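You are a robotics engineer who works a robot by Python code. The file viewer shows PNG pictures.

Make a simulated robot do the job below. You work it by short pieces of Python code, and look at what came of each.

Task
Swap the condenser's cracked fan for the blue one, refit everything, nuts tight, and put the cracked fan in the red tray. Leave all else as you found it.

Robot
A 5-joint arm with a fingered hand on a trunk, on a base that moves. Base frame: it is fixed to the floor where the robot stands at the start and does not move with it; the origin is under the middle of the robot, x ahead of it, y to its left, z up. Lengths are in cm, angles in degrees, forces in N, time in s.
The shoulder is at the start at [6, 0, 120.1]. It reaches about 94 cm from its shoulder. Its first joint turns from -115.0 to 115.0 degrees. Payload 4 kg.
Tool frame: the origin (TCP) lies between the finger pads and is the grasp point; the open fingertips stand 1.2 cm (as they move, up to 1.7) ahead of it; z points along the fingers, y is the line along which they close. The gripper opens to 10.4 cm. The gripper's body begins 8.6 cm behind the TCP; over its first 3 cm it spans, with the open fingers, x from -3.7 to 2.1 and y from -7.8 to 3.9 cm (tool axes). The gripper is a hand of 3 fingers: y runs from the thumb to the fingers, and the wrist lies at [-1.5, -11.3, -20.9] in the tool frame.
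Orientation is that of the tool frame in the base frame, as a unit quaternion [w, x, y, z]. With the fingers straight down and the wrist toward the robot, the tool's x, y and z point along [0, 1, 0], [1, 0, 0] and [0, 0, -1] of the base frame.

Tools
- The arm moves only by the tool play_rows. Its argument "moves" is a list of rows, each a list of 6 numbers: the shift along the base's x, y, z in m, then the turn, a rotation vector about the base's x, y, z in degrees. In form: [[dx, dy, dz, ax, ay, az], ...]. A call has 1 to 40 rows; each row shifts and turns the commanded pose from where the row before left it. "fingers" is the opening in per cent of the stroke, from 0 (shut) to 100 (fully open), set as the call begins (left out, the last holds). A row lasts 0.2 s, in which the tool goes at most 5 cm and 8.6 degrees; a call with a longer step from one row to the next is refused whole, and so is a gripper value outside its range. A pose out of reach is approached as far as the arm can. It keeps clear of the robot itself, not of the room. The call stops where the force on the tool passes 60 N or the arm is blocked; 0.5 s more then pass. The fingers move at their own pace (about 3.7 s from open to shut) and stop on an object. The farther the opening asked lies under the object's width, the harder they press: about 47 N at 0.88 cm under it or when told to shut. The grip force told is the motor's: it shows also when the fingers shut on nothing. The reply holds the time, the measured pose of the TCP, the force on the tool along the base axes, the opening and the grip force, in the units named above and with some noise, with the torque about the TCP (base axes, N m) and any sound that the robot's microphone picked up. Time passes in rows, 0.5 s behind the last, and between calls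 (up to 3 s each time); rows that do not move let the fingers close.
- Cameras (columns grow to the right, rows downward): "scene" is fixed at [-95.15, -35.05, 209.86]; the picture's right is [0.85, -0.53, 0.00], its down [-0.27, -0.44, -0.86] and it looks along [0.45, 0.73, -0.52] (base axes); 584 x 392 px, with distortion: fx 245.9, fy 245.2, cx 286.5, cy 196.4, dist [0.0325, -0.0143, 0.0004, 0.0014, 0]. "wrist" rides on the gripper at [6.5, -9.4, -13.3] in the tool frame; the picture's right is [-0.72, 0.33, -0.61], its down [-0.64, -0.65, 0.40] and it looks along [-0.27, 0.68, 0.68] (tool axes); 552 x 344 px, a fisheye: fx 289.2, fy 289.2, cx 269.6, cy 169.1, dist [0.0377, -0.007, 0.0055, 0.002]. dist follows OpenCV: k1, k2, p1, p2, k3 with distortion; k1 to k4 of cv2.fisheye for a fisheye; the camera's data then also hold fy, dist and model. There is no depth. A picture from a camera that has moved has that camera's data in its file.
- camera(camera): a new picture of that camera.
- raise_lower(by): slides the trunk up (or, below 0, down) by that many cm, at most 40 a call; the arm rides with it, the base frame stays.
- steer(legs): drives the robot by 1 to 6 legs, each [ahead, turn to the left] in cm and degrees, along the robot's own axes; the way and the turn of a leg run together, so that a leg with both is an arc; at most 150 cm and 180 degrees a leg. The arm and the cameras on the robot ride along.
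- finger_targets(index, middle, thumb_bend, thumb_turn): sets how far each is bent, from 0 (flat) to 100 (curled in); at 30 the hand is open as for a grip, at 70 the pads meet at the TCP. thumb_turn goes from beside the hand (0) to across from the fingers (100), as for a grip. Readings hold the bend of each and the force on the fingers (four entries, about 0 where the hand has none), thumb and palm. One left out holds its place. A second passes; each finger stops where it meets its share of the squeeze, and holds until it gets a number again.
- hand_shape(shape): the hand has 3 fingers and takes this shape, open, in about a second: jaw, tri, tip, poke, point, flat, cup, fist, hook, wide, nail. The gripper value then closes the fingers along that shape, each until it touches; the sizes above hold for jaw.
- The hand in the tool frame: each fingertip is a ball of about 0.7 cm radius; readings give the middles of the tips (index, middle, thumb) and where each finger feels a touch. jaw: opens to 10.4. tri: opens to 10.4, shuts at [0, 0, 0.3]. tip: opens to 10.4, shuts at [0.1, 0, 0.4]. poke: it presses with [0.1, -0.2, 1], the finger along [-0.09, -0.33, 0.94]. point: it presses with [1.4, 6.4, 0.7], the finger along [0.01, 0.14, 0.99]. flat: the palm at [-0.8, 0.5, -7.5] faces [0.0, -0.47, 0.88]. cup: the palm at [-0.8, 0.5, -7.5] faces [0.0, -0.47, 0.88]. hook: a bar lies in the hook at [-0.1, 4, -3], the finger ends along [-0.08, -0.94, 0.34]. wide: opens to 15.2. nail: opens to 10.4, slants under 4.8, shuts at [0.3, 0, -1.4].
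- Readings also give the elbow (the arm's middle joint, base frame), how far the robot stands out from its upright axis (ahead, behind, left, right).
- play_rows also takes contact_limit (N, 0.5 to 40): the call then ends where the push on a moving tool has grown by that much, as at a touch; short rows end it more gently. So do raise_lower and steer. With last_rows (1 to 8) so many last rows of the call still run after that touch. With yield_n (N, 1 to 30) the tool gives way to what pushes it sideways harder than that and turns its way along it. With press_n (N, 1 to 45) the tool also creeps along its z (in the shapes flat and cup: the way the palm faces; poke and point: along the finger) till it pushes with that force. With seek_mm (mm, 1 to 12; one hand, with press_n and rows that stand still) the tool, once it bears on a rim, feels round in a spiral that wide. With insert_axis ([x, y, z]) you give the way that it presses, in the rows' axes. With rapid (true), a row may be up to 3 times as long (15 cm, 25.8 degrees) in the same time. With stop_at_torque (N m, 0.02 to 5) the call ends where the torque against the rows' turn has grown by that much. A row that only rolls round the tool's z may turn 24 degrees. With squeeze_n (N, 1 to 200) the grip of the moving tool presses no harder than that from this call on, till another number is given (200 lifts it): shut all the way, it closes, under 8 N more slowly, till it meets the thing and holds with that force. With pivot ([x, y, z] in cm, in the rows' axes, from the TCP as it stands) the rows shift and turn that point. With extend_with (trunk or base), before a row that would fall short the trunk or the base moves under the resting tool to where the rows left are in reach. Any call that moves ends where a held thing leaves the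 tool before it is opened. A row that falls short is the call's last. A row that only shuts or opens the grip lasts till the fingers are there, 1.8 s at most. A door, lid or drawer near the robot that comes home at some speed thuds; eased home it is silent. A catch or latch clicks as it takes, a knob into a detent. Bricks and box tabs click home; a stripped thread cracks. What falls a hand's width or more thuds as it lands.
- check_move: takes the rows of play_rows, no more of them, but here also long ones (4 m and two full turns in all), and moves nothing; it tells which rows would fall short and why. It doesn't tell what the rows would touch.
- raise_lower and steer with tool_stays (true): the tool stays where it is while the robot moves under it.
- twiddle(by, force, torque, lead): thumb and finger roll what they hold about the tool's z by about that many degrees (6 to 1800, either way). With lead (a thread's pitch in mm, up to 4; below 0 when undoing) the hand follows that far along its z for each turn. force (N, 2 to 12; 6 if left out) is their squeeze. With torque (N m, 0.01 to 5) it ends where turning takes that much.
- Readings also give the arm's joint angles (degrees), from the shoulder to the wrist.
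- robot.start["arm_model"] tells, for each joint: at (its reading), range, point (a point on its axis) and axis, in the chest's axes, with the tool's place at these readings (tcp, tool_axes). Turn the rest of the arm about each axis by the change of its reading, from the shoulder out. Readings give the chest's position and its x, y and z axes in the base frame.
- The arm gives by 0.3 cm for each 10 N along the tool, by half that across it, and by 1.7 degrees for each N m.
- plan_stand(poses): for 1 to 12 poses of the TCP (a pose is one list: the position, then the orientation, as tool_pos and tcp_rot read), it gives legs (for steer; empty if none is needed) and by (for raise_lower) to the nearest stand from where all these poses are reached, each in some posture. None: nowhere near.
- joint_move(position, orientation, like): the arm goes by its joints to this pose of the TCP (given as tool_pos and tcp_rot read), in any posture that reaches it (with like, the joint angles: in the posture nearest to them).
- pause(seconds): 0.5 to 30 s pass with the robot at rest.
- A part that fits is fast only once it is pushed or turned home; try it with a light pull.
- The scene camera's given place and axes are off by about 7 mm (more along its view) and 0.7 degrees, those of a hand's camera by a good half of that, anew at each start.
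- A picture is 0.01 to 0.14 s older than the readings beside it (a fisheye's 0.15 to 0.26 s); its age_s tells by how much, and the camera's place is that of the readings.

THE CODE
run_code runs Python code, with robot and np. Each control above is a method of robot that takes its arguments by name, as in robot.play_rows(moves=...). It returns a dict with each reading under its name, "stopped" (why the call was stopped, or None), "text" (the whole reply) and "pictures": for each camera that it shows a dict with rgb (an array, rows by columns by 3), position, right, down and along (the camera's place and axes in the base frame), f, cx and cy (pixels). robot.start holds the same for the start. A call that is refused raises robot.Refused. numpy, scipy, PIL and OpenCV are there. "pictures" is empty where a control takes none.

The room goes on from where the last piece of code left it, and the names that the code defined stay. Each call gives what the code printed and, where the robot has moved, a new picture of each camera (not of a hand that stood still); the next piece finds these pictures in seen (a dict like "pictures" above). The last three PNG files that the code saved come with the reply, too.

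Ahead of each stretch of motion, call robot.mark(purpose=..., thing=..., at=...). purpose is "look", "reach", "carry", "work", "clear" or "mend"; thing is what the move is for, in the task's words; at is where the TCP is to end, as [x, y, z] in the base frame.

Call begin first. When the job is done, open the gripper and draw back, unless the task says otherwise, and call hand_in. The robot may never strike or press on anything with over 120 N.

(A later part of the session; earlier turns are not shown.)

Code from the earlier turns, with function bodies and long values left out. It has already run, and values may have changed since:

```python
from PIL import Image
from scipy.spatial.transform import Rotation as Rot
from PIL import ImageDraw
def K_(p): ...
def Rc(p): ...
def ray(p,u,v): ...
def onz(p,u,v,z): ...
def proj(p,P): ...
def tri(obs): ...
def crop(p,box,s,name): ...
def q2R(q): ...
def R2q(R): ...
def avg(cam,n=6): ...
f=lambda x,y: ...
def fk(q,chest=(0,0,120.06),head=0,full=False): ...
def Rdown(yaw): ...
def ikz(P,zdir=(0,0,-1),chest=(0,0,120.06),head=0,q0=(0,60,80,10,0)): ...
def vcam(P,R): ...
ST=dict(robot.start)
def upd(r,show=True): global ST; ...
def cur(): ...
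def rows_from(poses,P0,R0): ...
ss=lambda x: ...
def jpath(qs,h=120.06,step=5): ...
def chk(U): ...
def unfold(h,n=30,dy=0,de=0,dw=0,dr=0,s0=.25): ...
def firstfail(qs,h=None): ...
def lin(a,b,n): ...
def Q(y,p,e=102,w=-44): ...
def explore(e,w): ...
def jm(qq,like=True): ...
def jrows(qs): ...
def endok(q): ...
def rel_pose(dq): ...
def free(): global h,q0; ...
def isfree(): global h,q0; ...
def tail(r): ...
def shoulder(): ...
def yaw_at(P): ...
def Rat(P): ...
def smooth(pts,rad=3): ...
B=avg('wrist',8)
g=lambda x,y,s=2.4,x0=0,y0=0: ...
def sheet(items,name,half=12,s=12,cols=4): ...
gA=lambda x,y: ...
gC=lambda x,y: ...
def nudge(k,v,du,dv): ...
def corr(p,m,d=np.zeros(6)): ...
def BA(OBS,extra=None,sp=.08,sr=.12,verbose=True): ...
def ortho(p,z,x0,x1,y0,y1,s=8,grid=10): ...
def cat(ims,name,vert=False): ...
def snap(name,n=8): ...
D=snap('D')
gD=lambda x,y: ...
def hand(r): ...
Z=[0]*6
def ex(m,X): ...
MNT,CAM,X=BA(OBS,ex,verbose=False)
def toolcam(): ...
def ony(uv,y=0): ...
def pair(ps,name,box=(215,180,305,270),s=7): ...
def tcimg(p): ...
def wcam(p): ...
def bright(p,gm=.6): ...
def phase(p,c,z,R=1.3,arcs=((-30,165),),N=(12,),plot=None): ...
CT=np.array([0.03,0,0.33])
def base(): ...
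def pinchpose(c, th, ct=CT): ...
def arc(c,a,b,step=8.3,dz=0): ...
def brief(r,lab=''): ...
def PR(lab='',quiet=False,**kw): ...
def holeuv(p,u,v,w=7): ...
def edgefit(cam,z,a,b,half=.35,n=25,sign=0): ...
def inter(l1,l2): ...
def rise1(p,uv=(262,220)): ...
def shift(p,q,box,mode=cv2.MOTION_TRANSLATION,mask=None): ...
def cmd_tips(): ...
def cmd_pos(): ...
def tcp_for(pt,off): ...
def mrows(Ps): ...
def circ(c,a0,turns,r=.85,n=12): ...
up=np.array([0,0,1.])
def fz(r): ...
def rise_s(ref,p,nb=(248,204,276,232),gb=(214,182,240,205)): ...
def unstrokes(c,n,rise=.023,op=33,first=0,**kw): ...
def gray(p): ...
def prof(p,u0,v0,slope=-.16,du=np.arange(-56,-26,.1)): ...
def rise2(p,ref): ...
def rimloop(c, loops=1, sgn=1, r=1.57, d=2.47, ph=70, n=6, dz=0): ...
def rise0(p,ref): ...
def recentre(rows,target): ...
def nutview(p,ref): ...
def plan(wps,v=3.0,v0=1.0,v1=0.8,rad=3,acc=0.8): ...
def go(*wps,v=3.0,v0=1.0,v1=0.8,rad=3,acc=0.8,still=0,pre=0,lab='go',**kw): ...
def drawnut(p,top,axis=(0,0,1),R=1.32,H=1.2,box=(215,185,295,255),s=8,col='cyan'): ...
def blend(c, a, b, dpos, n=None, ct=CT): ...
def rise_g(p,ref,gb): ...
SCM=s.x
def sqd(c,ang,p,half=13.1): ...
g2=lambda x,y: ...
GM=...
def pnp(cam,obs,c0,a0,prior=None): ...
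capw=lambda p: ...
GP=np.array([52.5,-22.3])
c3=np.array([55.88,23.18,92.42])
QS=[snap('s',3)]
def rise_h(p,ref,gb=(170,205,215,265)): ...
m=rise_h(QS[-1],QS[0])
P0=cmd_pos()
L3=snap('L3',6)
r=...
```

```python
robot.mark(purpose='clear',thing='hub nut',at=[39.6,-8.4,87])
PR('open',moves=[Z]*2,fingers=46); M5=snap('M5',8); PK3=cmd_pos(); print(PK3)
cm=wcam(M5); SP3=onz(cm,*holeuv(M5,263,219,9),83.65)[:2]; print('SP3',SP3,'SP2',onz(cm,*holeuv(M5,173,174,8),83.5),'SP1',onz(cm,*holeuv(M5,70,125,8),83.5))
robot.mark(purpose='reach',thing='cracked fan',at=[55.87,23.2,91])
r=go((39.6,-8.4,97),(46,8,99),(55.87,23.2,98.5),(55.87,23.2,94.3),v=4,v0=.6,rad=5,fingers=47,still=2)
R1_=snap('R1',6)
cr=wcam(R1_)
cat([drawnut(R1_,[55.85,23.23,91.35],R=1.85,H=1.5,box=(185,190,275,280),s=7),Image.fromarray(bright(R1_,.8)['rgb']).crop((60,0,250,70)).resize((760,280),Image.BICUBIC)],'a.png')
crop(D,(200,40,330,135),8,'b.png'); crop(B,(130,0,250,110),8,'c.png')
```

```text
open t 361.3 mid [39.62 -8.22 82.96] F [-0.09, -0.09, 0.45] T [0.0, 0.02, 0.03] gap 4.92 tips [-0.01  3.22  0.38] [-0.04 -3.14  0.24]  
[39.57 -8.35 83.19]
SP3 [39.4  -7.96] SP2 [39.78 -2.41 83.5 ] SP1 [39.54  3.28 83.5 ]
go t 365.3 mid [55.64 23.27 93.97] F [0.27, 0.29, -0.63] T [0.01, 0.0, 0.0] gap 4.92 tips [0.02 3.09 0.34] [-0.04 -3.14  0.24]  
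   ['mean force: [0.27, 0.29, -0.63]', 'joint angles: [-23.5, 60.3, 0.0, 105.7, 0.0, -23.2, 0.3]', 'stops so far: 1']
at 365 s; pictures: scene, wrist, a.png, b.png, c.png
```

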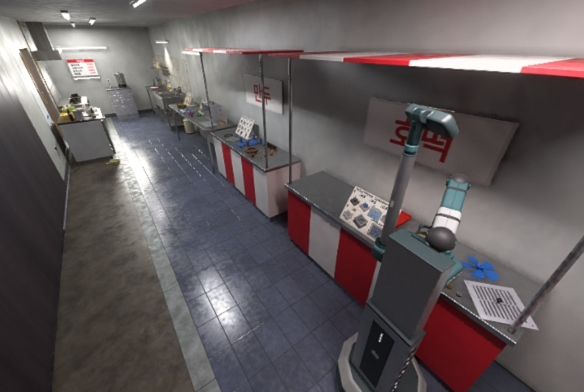

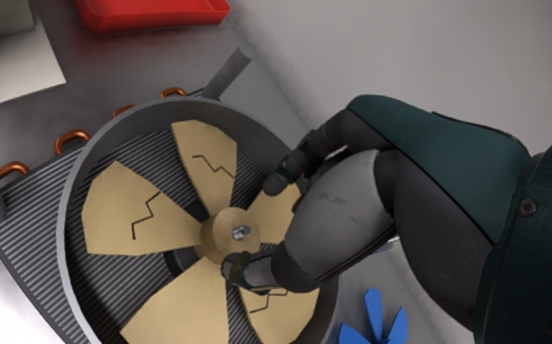

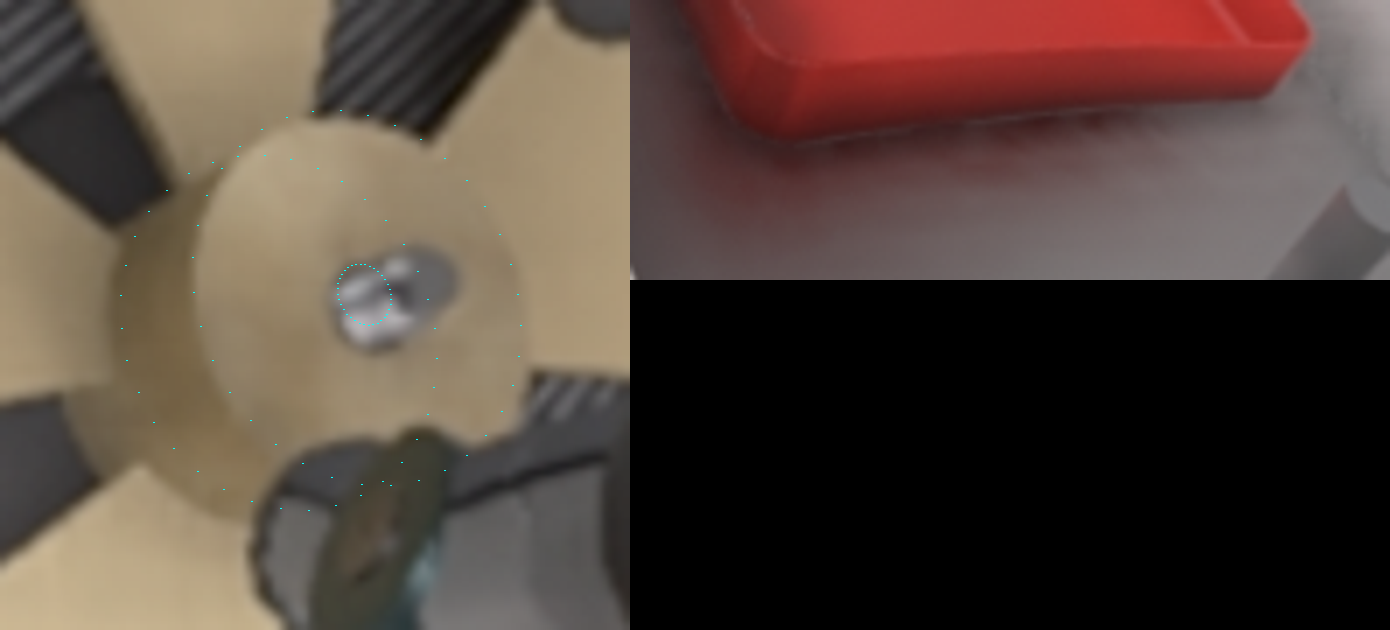

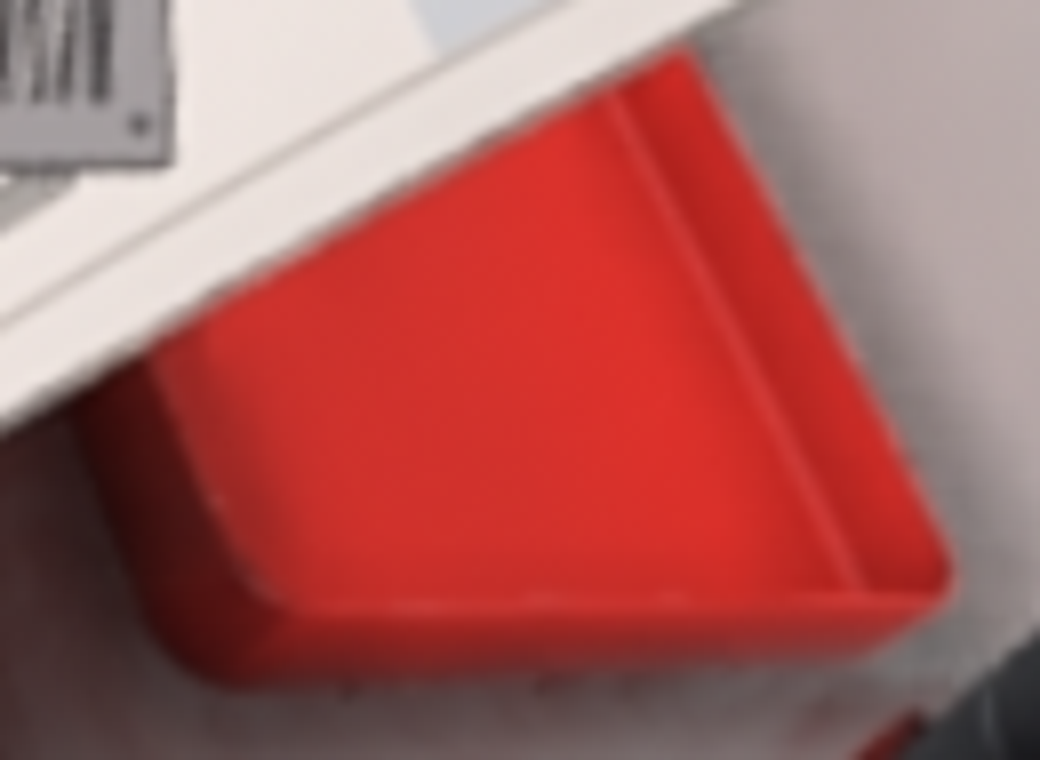

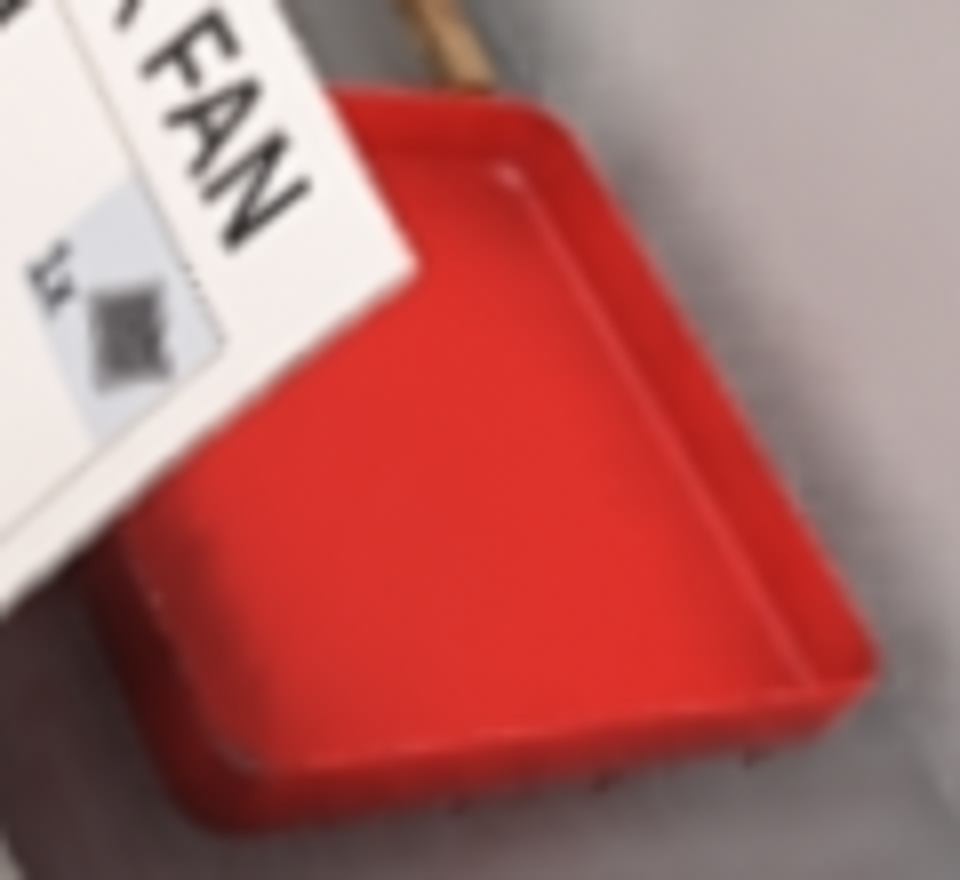

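```python
cB,cDD=CAM['B'],CAM['D']; gb=lambda x,y:g(x,y,8,130,0); gd=lambda x,y:g(x,y,8,200,40)
print('rim back right',tri([(cB,*gb(892,675)),(cDD,*gd(972,590)),(cr,*g(1322-630,38,4,60,0))]))
print('rim front right',tri([(cB,*gb(232,775)),(cDD,*gd(262,610)),(cr,*g(775-630,66,4,60,0))]))
print('rim back left',onz(cB,*gb(555,100),85),onz(cB,*gb(330,88),85),'floor',onz(cB,*gb(505,165),82.3),onz(cB,*gb(812,688),82.3))
cC=CAM['C']; o,d=ray(cC,*gC(590,0)); print('board top further left',o+d*(108.15-o[2])/d[2])
E0=X['bt']; Ed=np.array([-.05,1,0]); Ed/=np.linalg.norm(Ed)
def dedge(P):
    P=np.atleast_2d(P)-E0; t=np.clip(P@Ed,0,42); return np.linalg.norm(P-t[:,None]*Ed,axis=1).min()
for hd,L in ((86,33),(86,37),(86,42),(88,48),(83,33)):
  for hh in (135,141,147):
    for tilt in (0,6):
        ch=(L*np.cos(np.radians(hd)),L*np.sin(np.radians(hd)),hh); P=np.array([69.8,62.5,85.5])
        sh=np.array(ch[:2])*(L+6)/L; dr=(P[:2]-sh)/np.linalg.norm(P[:2]-sh)
        q,R,e=ikz(P,zdir=(*(-dr*np.tan(np.radians(tilt))),-1),chest=ch,head=hd,q0=(60,80,60,10,0))
        p,T,pts=fk(q,ch,hd,True)
        print(hd,L,hh,tilt,q.round(),round(e,1),'forearm',round(dedge(np.linspace(pts[4],pts[5],30)),1),'wrist',round(dedge(pts[5]),1))
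```

```text
rim back right (array([81.53, 51.64, 85.18]), [array([-0.2, -0.1]), array([-0.5,  0.4]), array([ 0.9, -0.4])])
rim front right (array([58.02, 50.12, 84.97]), [array([0.3, 0.4]), array([-1. ,  0.2]), array([ 0.7, -1.2])])
rim back left [80.25 77.36 85.  ] [70.8  76.63 85.  ] floor [79.36 76.67 82.3 ] [81.15 53.15 82.3 ]
board top further left [ 47.13  84.54 108.15]
86 33 135 0 [68. 90.  0. 49.  0.  3. -0.] 0.0 forearm 7.2 wrist 10.9
86 33 135 6 [68. 94.  0. 40.  0. 16. -0.] 0.0 forearm 8.6 wrist 13.0
86 33 141 0 [ 68. 105.   0.  29.   0.   9.  -0.] 0.0 forearm 6.5 wrist 10.9
86 33 141 6 [ 68. 112.   0.  12.   0.  24.  -0.] 0.6 forearm 6.8 wrist 12.3
86 33 147 0 [ 68. 118.   0.  12.   0.  11.   0.] 2.3 forearm 5.1 wrist 8.6
86 33 147 6 [ 68. 117.   0.  12.   0.  17.   0.] 3.4 forearm 6.6 wrist 9.5
86 37 135 0 [71. 88.  0. 56.  0. -0. -0.] 0.0 forearm 7.5 wrist 10.7
86 37 135 6 [71. 90.  0. 48.  0. 11. -0.] 0.0 forearm 9.1 wrist 12.8
86 37 141 0 [ 71. 100.   0.  40.   0.   3.  -0.] 0.0 forearm 7.1 wrist 10.7
86 37 141 6 [ 71. 105.   0.  28.   0.  16.  -0.] 0.0 forearm 8.3 wrist 12.8
86 37 147 0 [ 71. 119.   0.  12.   0.  11.   0.] 1.1 forearm 5.4 wrist 9.5
86 37 147 6 [ 71. 117.   0.  12.   0.  18.   0.] 2.3 forearm 6.9 wrist 10.5
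86 42 135 0 [75. 85.  0. 61.  0. -4. -0.] 0.0 forearm 7.7 wrist 10.5
86 42 135 6 [75. 87.  0. 55.  0.  7. -0.] 0.0 forearm 9.5 wrist 12.6
86 42 141 0 [75. 97.  0. 48.  0. -2. -0.] 0.0 forearm 7.5 wrist 10.5
86 42 141 6 [75. 99.  0. 40.  0. 10. -0.] 0.0 forearm 9.1 wrist 12.6
86 42 147 0 [ 75. 116.   0.  18.   0.   8.  -0.] 0.0 forearm 6.1 wrist 10.5
86 42 147 6 [ 75. 118.   0.  12.   0.  18.  -0.] 1.1 forearm 7.2 wrist 11.5
88 48 135 0 [82. 86.  0. 60.  0. -3. -0.] 0.0 forearm 7.4 wrist 10.2
88 48 135 6 [82. 88.  0. 53.  0.  8. -0.] 0.0 forearm 9.2 wrist 12.3
88 48 141 0 [82. 98.  0. 46.  0. -1. -0.] 0.0 forearm 7.1 wrist 10.2
88 48 141 6 [ 82. 100.   0.  37.   0.  11.  -0.] 0.0 forearm 8.7 wrist 12.3
88 48 147 0 [ 82. 119.   0.  12.   0.  11.   0.] 0.2 forearm 5.3 wrist 10.0
88 48 147 6 [ 82. 118.   0.  12.   0.  18.  -0.] 1.4 forearm 6.9 wrist 10.9
83 33 135 0 [64. 87.  0. 57.  0. -1. -0.] 0.0 forearm 7.9 wrist 11.0
83 33 135 6 [64. 89.  0. 50.  0. 10. -0.] 0.0 forearm 9.5 wrist 13.0
83 33 141 0 [64. 99.  0. 42.  0.  2. -0.] 0.0 forearm 7.6 wrist 11.0
83 33 141 6 [ 64. 103.   0.  31.   0.  15.  -0.] 0.0 forearm 8.8 wrist 13.0
83 33 147 0 [ 64. 119.   0.  12.   0.  11.   0.] 0.9 forearm 5.7 wrist 10.1
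83 33 147 6 [ 64. 117.   0.  12.   0.  18.  -0.] 2.0 forearm 7.3 wrist 11.0
at 365 s; pictures: none, as the robot has not moved
```

```python
go((55.87,23.22,91.1),v=1,v1=.4,contact_limit=5)
r=PR('pinch',moves=[Z]*3,fingers=0,squeeze_n=16); hand(r)
R2_=snap('R2',6); FAN_CMD=cmd_pos(); print(FAN_CMD)
robot.mark(purpose='carry',thing='cracked fan',at=[69.5,63,85.5])
r=go(FAN_CMD+[0,0,7.5],v=.6,v0=.25,acc=.1,v1=.6,still=3,contact_limit=10); hand(r)
R3_=snap('R3',6)
cat([Image.fromarray(p['rgb']).crop((60,60,360,344)).resize((690,653),Image.BICUBIC) for p in (R2_,R3_)],'a.png')
```

```text
go t 366.9 mid [55.87 23.31 90.96] F [0.1, 0.2, 0.1] T [0.0, 0.01, 0.0] gap 4.92 tips [0.02 3.09 0.34] [-0.04 -3.14  0.24]  
   ['joint angles: [-23.4, 65.2, 0.0, 102.5, 0.0, -24.9, 0.2]', 'stops so far: 1']
pinch t 368.8 mid [55.79 23.28 90.87] F [0.1, 0.11, 0.21] T [-0.04, 0.01, 0.0] gap 3.02 tips [-0.1   2.07  0.37] [ 0.01 -2.28  0.34]  
   tips [-0.1, 2.07, 0.37] [0.01, -2.28, 0.34] ff [14.7, 0.0, 0.0, 0.1, 14.7, 0.0] Ftool [ 0.06  0.14 -0.21]
[55.87 23.2  91.11]
go t 372.8 mid [55.88 23.19 98.29] F [-0.14, 0.15, -0.8] T [0.02, -0.02, 0.02] gap 3.03 tips [-0.1   2.07  0.37] [-0.13 -2.33  0.33]  
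   ['mean force: [-0.14, 0.15, -0.8]', 'touch: [[-0.13, 1.63, 0.38], -, [0.05, -1.74, 0.29]]', 'joint angles: [-23.4, 53.5, 0.0, 109.1, 0.0, -19.9, 0.2]', 'stops so far: 1']
   tips [-0.1, 2.07, 0.37] [-0.13, -2.33, 0.33] ff [14.8, 0.0, 0.1, 0.0, 14.8, 0.0] Ftool [ 0.19 -0.07  0.8 ]
at 373 s; pictures: scene, wrist, a.png
```

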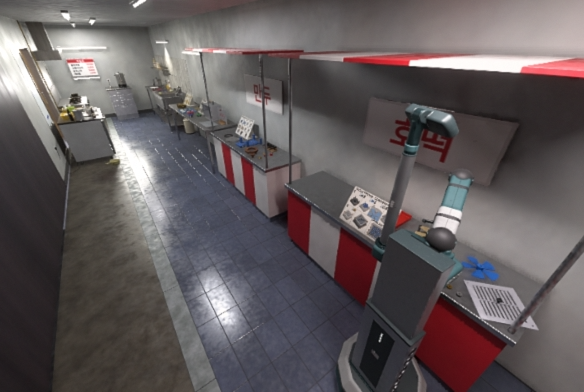

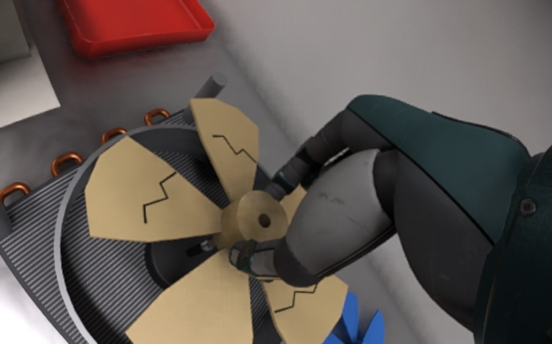

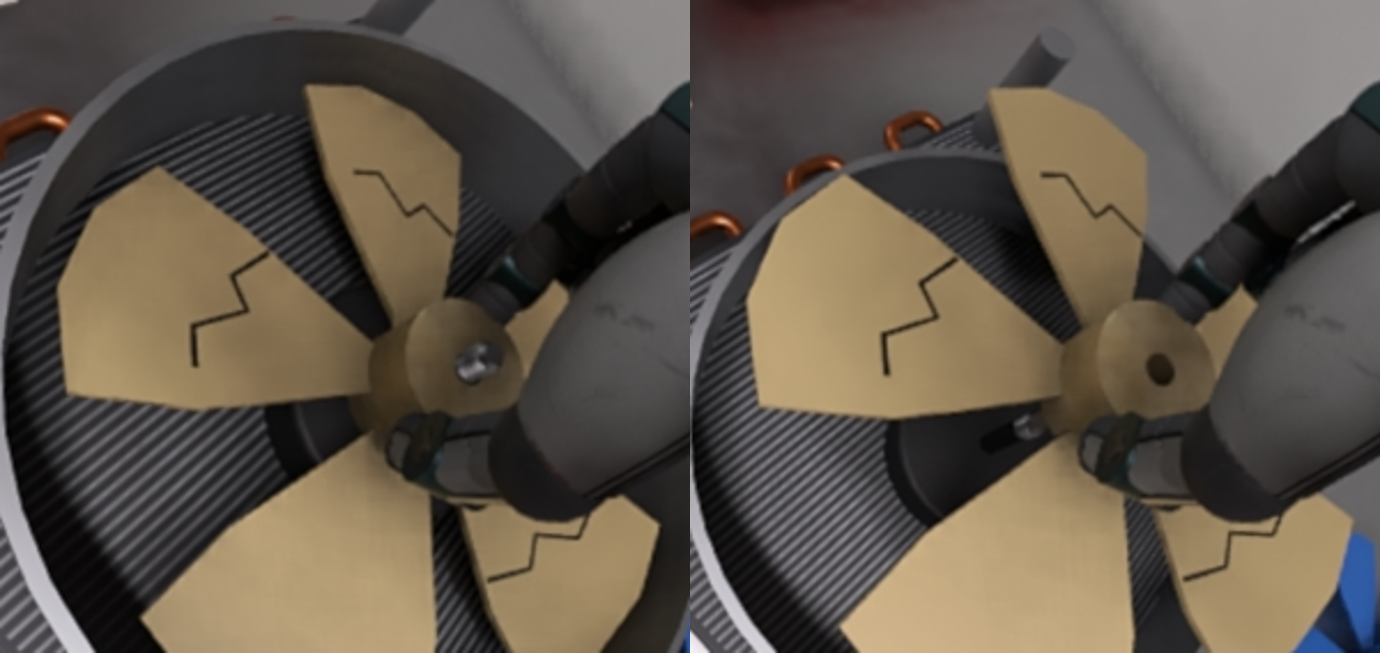

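```python
go((55,22,105),(48,6,115),v=3.5,v0=.8,rad=5)
r=upd(robot.steer(legs=[[0,84],[33,0]])); print(r['text'])
T1=snap('T1',4)
```

```text
go t 375.4 mid [ 47.94   5.96 114.65] F [-0.2, 0.3, -0.4] T [0.0, 0.0, -0.02] gap 3.03 tips [-0.1   2.07  0.37] [-0.13 -2.33  0.33]  
   ['touch: [[-0.14, 1.69, 0.4], -, [0.0, -1.77, 0.29]]', 'joint angles: [-6.3, 16.0, 0.0, 139.8, 0.0, -13.2, 0.0]', 'stops so far: 1']
t 385.0 pos [1.84, 69.33, 114.97] F [-0.1, 0.5, -0.7] T [0.0, 0.02, 0.03] gap 3.02 g 16.0 stop stopped in leg 2: the robot was blocked (the scanner: something stands in the base's way); the commanded pose is now the measured one
t: 385.0
tool_pos: [1.84, 69.33, 114.97]
tcp_rot: [0.0, 0.002, 1.0, 0.001]
ft_force: [-0.1, 0.5, -0.7]
wrist_torque: [0.0, 0.02, 0.03]
finger_gap: 3.02
grasp_force: 16.0
shape: tip
bend: [59.0, 100.0, 58.0, 100.0]
finger forces: [14.8, 0.0, 0.0, 0.0, 14.8, 0.0]
fingertips: [[-0.1, 2.07, 0.37], [-0.88, -0.14, -5.71], [-0.19, -2.32, 0.28]]
touch: [[-0.08, 1.68, 0.4], -, [0.01, -1.83, 0.2]]
joint angles: [-6.2, 16.1, 0.0, 139.5, 0.0, -12.8, 0.0]
elbow: [3.23, 39.93, 166.79]
trunk travel left (down, up): [-86.4, 12.6]
robot x, y, heading: [2.39, 20.81, 83.5]
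stands out: [52.6, 28.6, 32.6, 32.6]
chest position: [2.38, 20.95, 135.15]
chest axes: [[0.1145, 0.9934, -0.0001], [-0.9934, 0.1145, -0.0001], [-0.0001, 0.0001, 1.0]]
stops so far: 2
stopped in leg 2: the robot was blocked (the scanner: something stands in the base's way); the commanded pose is now the measured one
at 385 s; pictures: scene, wrist
```

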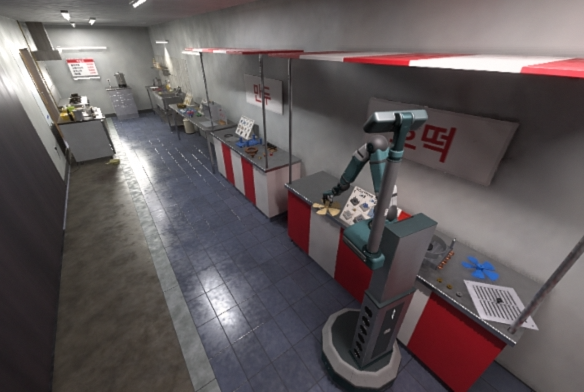

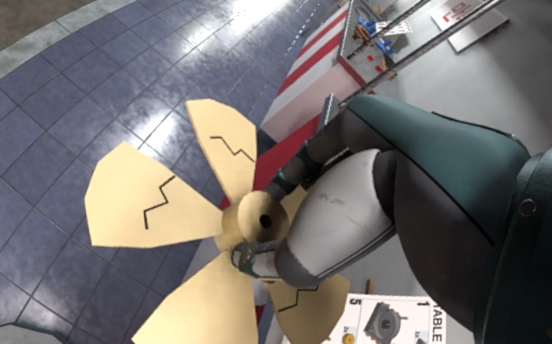

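```python
r=upd(robot.steer(legs=[[0,11],[20,0]])); tail(r); print(r['robot x, y, heading'],r['chest position'])
ch,hd=base()
for P in ([69.3,63,85.5],[70,63,85.5]):
  for tilt in (0,4):
    P=np.array(P); dr=(P[:2]-shoulder()); dr/=np.linalg.norm(dr)
    q,R,e=ikz(P,zdir=(*(-dr*np.tan(np.radians(tilt))),-1),chest=ch,head=hd,q0=(60,80,60,10,0)); p,T,pts=fk(q,ch,hd,True)
    print(tilt,q.round(),round(e,1),'forearm',round(dedge(np.linspace(pts[4],pts[5],30)),1),'wrist',round(dedge(pts[5]),1))
def armpic(name,box,s,rad=4.5):
    S=corr(avg('scene',4),SCM); im=Image.fromarray(bright(S,.7)['rgb']).crop(box).resize(((box[2]-box[0])*s,(box[3]-box[1])*s),Image.BICUBIC); d=ImageDraw.Draw(im)
    ch,hd=base(); p,T,pts=fk(ST['joint angles'],ch,hd,True)
    for P in list(np.linspace(pts[4],pts[5],4))+[pts[3]]:
        v=P-S['position']; v/=np.linalg.norm(v); e1=np.cross(v,up); e1/=np.linalg.norm(e1); e2=np.cross(v,e1); t=np.linspace(0,6.28,40)[:,None]
        for x,y in (proj(S,P+rad*(np.cos(t)*e1+np.sin(t)*e2))+.5-box[:2])*s: d.point((x,y),fill='yellow')
    im.save(name)
armpic('a.png',(290,125,410,235),9)
```

```text
t 388.2 pos [-1.69, 69.29, 115.08] F [-0.3, -0.1, -0.4] T [0.02, 0.01, 0.0] gap 3.06 g 16.5 stop stopped in leg 1: the robot was blocked (the scanner: something stands in the base's way); the commanded pose is now the measured one
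   ['touch: [[-0.11, 1.72, 0.43], -, [0.02, -1.82, 0.26]]', 'joint angles: [-6.2, 16.1, 0.0, 139.5, 0.0, -12.8, 0.0]', 'stops so far: 3', "stopped in leg 1: the robot was blocked (the scanner: something stands in the base's way); the commanded pose is now the measured one"]
[2.33, 21.01, 87.5] [2.35, 20.95, 135.15]
0 [ 60. 108.   0.  12.   0.  22.   0.] 0.7 forearm 4.3 wrist 10.6
4 [ 60. 107.   0.  12.   0.  26.   0.] 1.6 forearm 5.1 wrist 10.9
0 [ 61. 108.   0.  12.   0.  22.   0.] 1.2 forearm 4.4 wrist 10.7
4 [ 61. 107.   0.  12.   0.  26.   0.] 2.1 forearm 5.3 wrist 11.0
at 388 s; pictures: scene, wrist, a.png
```

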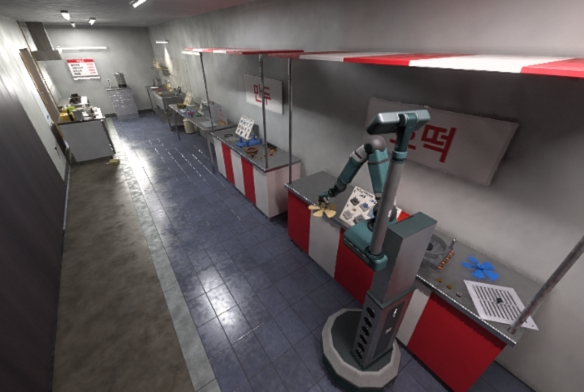

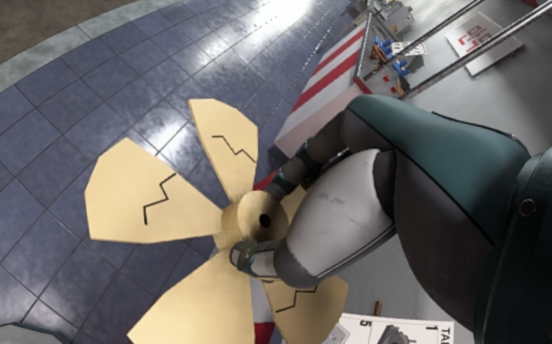

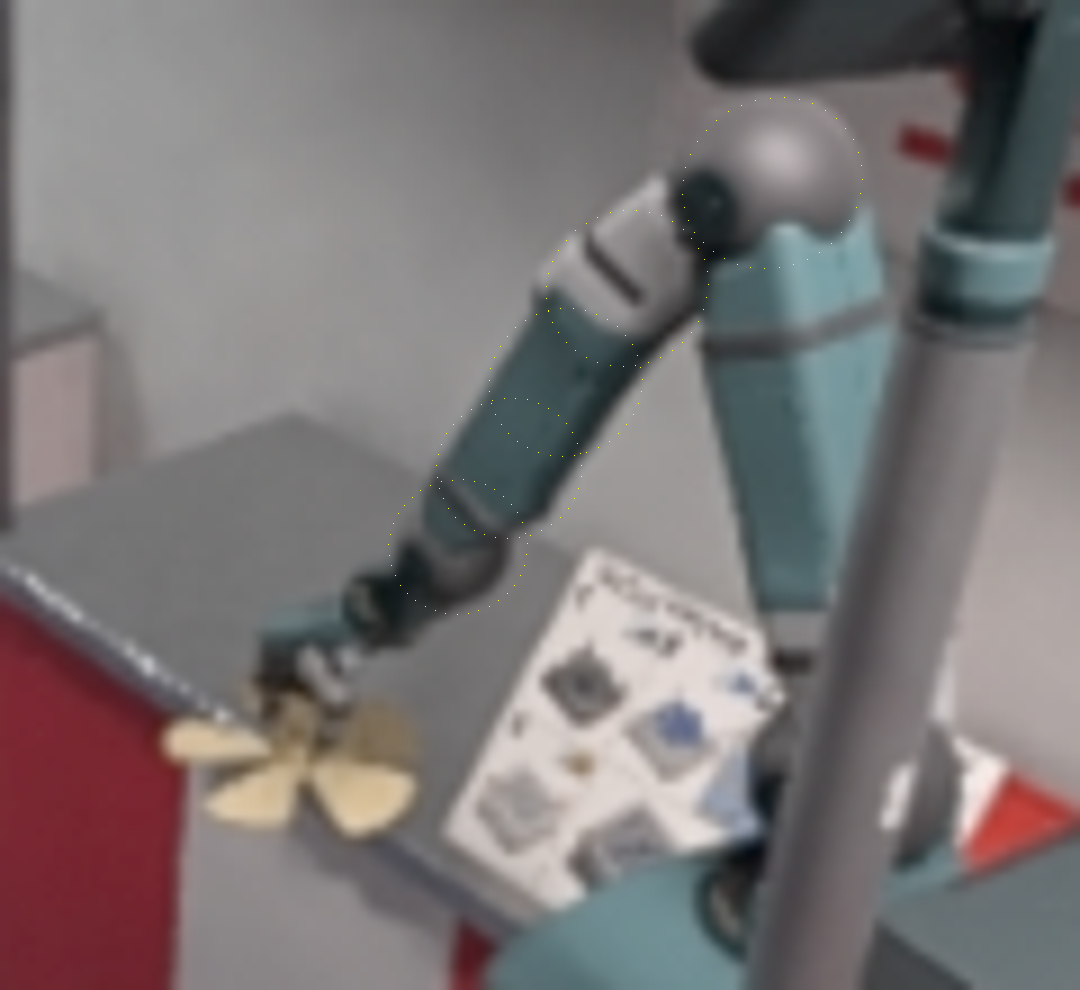

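```python
r=upd(robot.steer(legs=[[-8,0],[0,7],[27,0]])); tail(r); print(r['robot x, y, heading'],r['chest position'])
ch,hd=base()
for P in ([69.3,63,85.5],):
  for tilt in (0,4):
    P=np.array(P); dr=(P[:2]-shoulder()); dr/=np.linalg.norm(dr)
    q,R,e=ikz(P,zdir=(*(-dr*np.tan(np.radians(tilt))),-1),chest=ch,head=hd,q0=(60,80,60,10,0)); p,T,pts=fk(q,ch,hd,True)
    print(tilt,q.round(),round(e,1),'forearm',round(dedge(np.linspace(pts[4],pts[5],30)),1),'wrist',round(dedge(pts[5]),1))
```

```text
t 391.5 pos [-9.93, 86.76, 115.08] F [-0.7, -0.2, -0.7] T [0.01, 0.01, -0.01] gap 3.06 g 15.4 stop None
   ['touch: [[-0.12, 1.66, 0.32], -, [-0.05, -1.87, 0.22]]', 'joint angles: [-6.2, 16.1, 0.0, 139.5, 0.0, -12.8, 0.0]', 'stops so far: 3']
[-0.08, 39.22, 94.6] [-0.03, 39.33, 135.21]
0 [82. 93.  0. 44.  0.  6. -0.] 0.0 forearm 6.1 wrist 10.1
4 [81. 96.  0. 37.  0. 15. -0.] 0.0 forearm 7.0 wrist 11.5
at 391 s; pictures: scene, wrist
```

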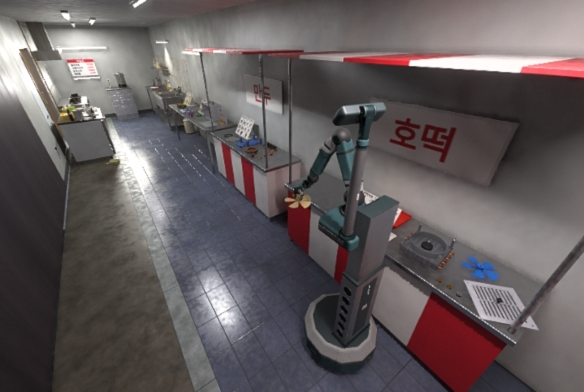

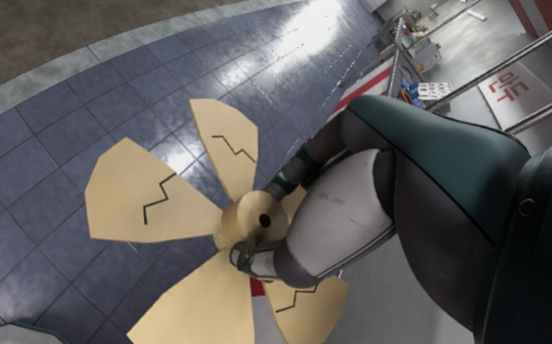

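```python
r=go((25,88,116.5),(69.6,63.3,116),(69.6,63.3,100),v=4.2,v0=.8,acc=.6,rad=10,still=2)
T2=snap('T2',6); ct=wcam(T2)
im=ortho(ct,85,45,90,42,87,s=18,grid=5); im.save('a.png')
armpic('b.png',(330,140,440,240),9,3.7)
```

```text
go t 397.5 mid [69.4  63.37 99.65] F [0.07, 0.0, -0.83] T [0.0, -0.04, 0.02] gap 3.06 tips [-0.1   2.07  0.37] [-0.1  -2.32  0.23]  
   ['mean force: [0.07, 0.0, -0.83]', 'touch: [[-0.08, 1.74, 0.4], -, [0.03, -1.78, 0.29]]', 'joint angles: [81.5, 70.0, 0.0, 64.7, 0.0, 7.9, -0.1]', 'stops so far: 3']
at 398 s; pictures: scene, wrist, a.png, b.png
```

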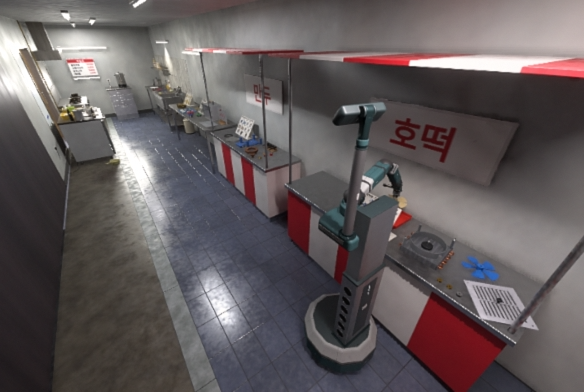

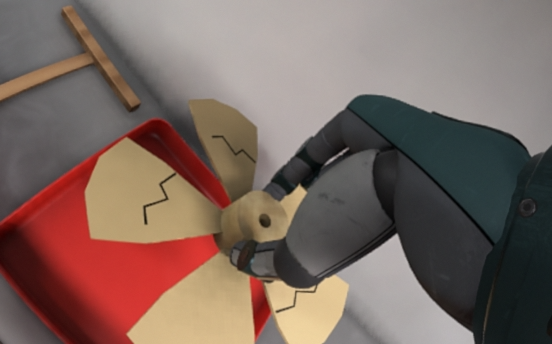

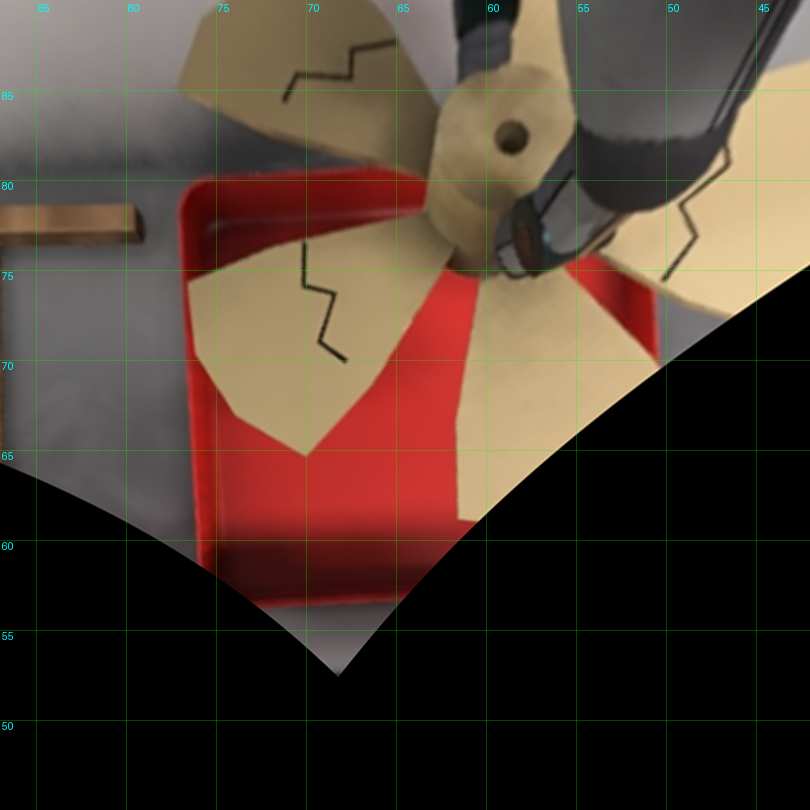

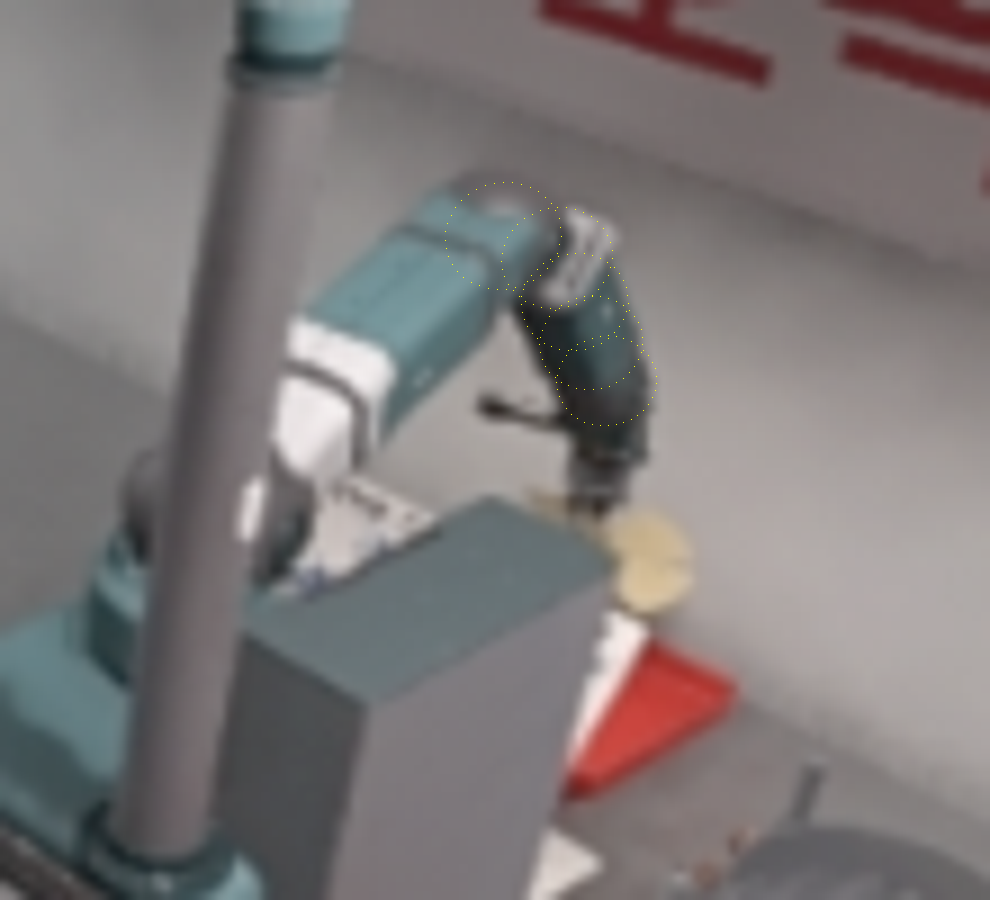

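```python
r=go((69.4,63.4,87.5),v=2,v0=.6,v1=.4,acc=.4)
if not r['stopped']:
    r=go((69.4,63.4,84.8),v=.25,v0=.25,v1=.25,contact_limit=3)
T3=snap('T3',4); armpic('b.png',(330,140,440,240),9,3.7)
```

```text
go t 399.9 mid [69.34 63.22 87.13] F [0.5, 0.4, -0.4] T [-0.01, 0.06, 0.0] gap 3.06 tips [-0.1   2.07  0.37] [-0.1  -2.32  0.23]  
   ['touch: [[-0.15, 1.71, 0.35], -, [0.02, -1.81, 0.2]]', 'joint angles: [81.4, 89.4, 0.0, 47.7, 0.0, 5.7, -0.1]', 'stops so far: 3']
go t 402.8 mid [69.27 63.25 84.79] F [-0.4, 0.3, 1.4] T [-0.02, 0.0, -0.01] gap 3.05 tips [-0.1   2.07  0.37] [-0.01 -2.24  0.2 ] stopped in row 11: the force on the tool changed by as much as was asked; the commanded pose now lies on the row's line, as far along as the tool got 
   ['touch: [[-0.03, 1.75, 0.32], -, [0.09, -1.79, 0.31]]', 'joint angles: [81.5, 94.0, 0.0, 42.4, 0.0, 6.3, -0.1]', 'stops so far: 3', "stopped in row 11: the force on the tool changed by as much as was asked; the commanded pose now lies on the row's line, as far along as the tool got"]
at 403 s; pictures: scene, wrist, b.png
```

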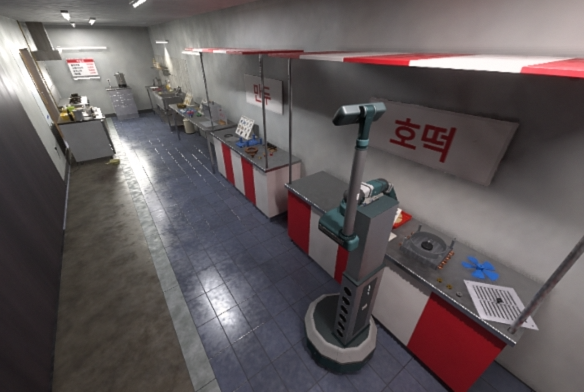

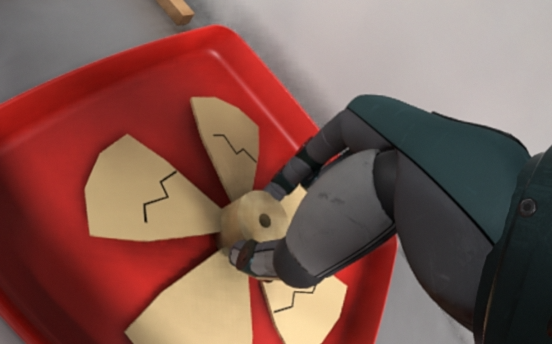

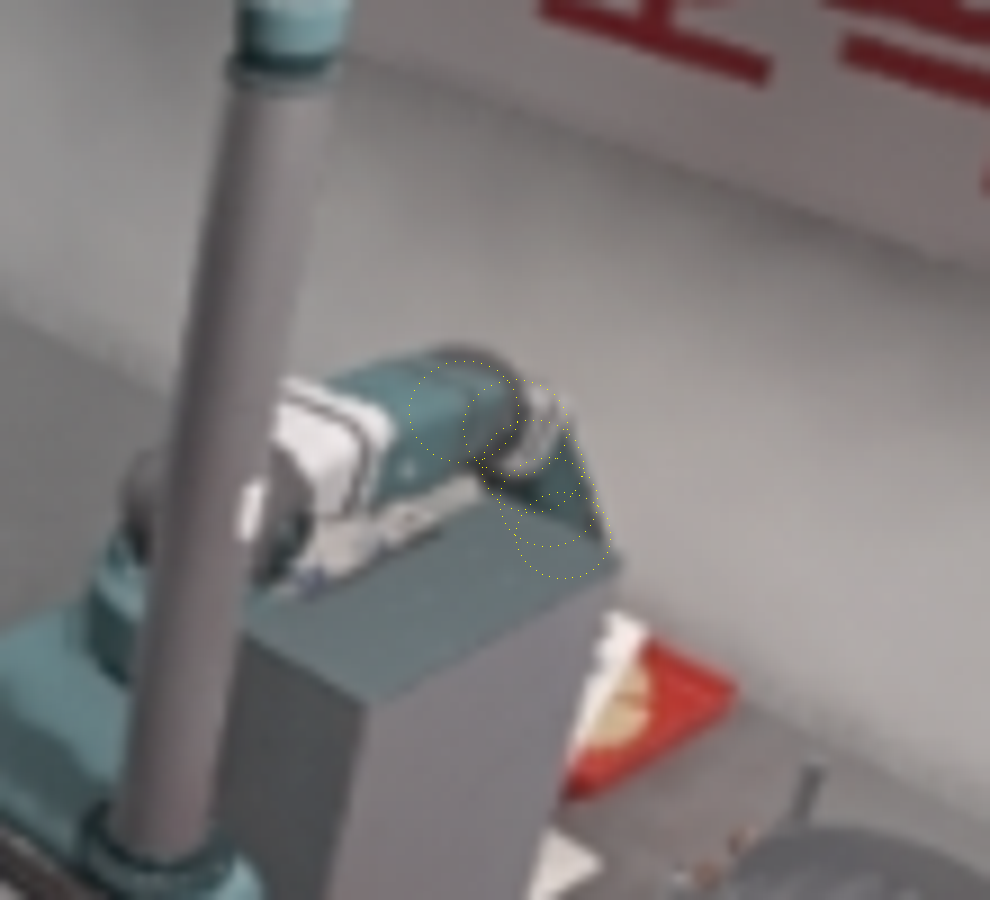

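```python
x,res=pnp(wcam(M5),{'FL':(239,61),'h1':(261.5,77),'FR':(383.5,338),'BL':(359,68),'iFL':(280.5,88)},[*GP,82.9],-46); print(x,res)
sheet([(k,M5,*proj(wcam(M5),Rot.from_euler('xyz',x[3:],degrees=True).apply(GM[k])+x[:3])[0]) for k in('FL','h1','FR','BL','iFL')],'a.png',half=10,s=12,cols=5)
robot.mark(purpose='clear',thing='cracked fan',at=[69.4,63.4,114])
PR('open',moves=[Z]*2,fingers=54)
r=go((69.4,63.4,98),v=3.5,v0=.6,v1=2)
T4=snap('T4',2); crop(T4,(0,0,552,344),1.6,'b.png')
if not r['stopped']:
    robot.mark(purpose='reach',thing='blue fan',at=[70.5,-4.5,85])
    r=go((69.4,63.4,115),(25,86,115),(-4,89,112),v=4.2,v0=2,acc=.8,rad=8)
```

```text
[ 52.31 -22.38  82.77  -0.19  -0.12 -45.53] [-1.79 -0.56 -0.11  0.14 -0.16 -0.37 -0.1   0.34  2.17  0.51]
open t 404.2 mid [69.34 63.32 84.7 ] F [-0.01, 0.09, 0.59] T [-0.01, 0.04, -0.01] gap 5.62 tips [-0.02  3.57  0.4 ] [ 0.   -3.59  0.3 ]  
go t 405.8 mid [69.1  63.4  97.48] F [0.6, 0.1, -0.1] T [-0.03, -0.04, -0.01] gap 5.62 tips [-0.02  3.57  0.4 ] [ 0.   -3.59  0.3 ]  
   ['joint angles: [81.4, 72.2, 0.0, 64.4, 0.0, 6.1, -0.1]', 'stops so far: 3']
go t 411.3 mid [ -3.98  88.84 111.8 ] F [-0.5, 0.0, 0.1] T [-0.02, -0.01, 0.01] gap 5.62 tips [-0.02  3.57  0.4 ] [ 0.   -3.59  0.3 ]  
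   ['joint angles: [2.2, 22.6, 0.0, 137.4, 0.0, -17.1, -0.4]', 'stops so far: 3']
at 411 s; pictures: scene, wrist, a.png, b.png
```

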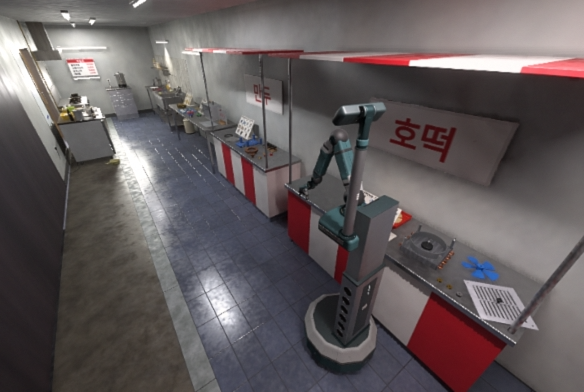

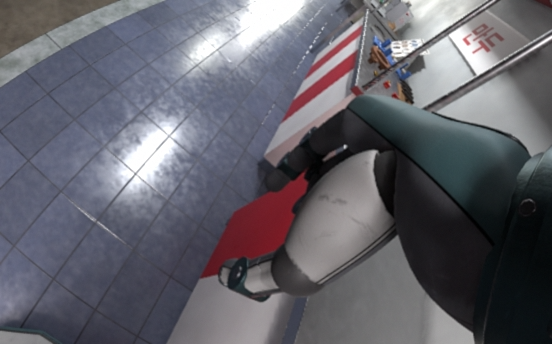

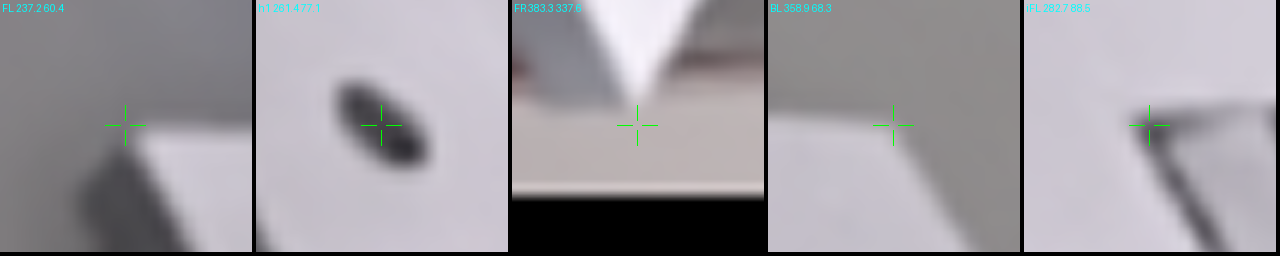

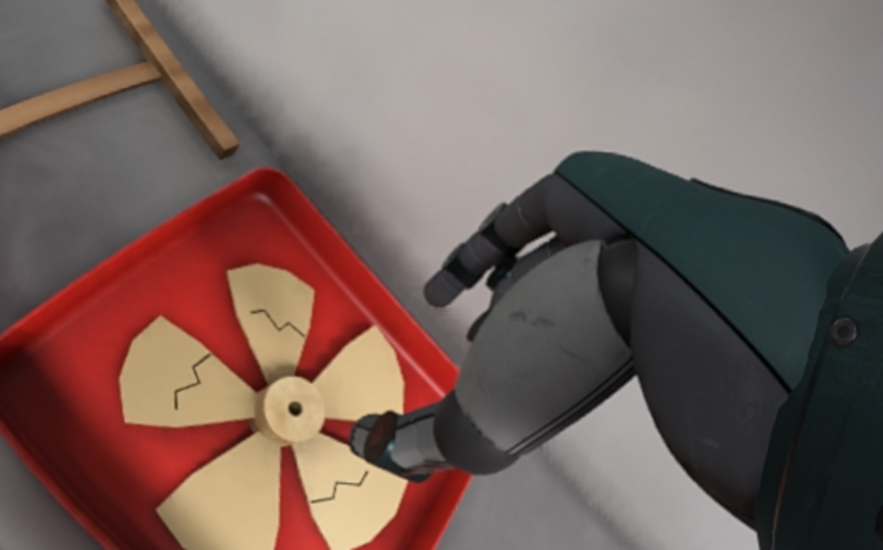

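```python
r=upd(robot.steer(legs=[[-38.5,-2.5],[0,-92]])); tail(r); print(r['robot x, y, heading'],r['chest position'])
U1=snap('U1',6); crop(U1,(0,0,320,344),3.2,'a.png')
```

```text
t 417.5 pos [51.8, 0.57, 111.94] F [-0.2, -0.7, 0.5] T [-0.01, -0.02, -0.02] gap 5.62 g 0.1 stop None
   ['joint angles: [2.1, 22.7, 0.0, 137.4, 0.0, -17.3, 0.2]', 'stops so far: 3']
[2.19, 1.22, -0.8] [2.23, 1.31, 135.19]
at 418 s; pictures: scene, wrist, a.png
```

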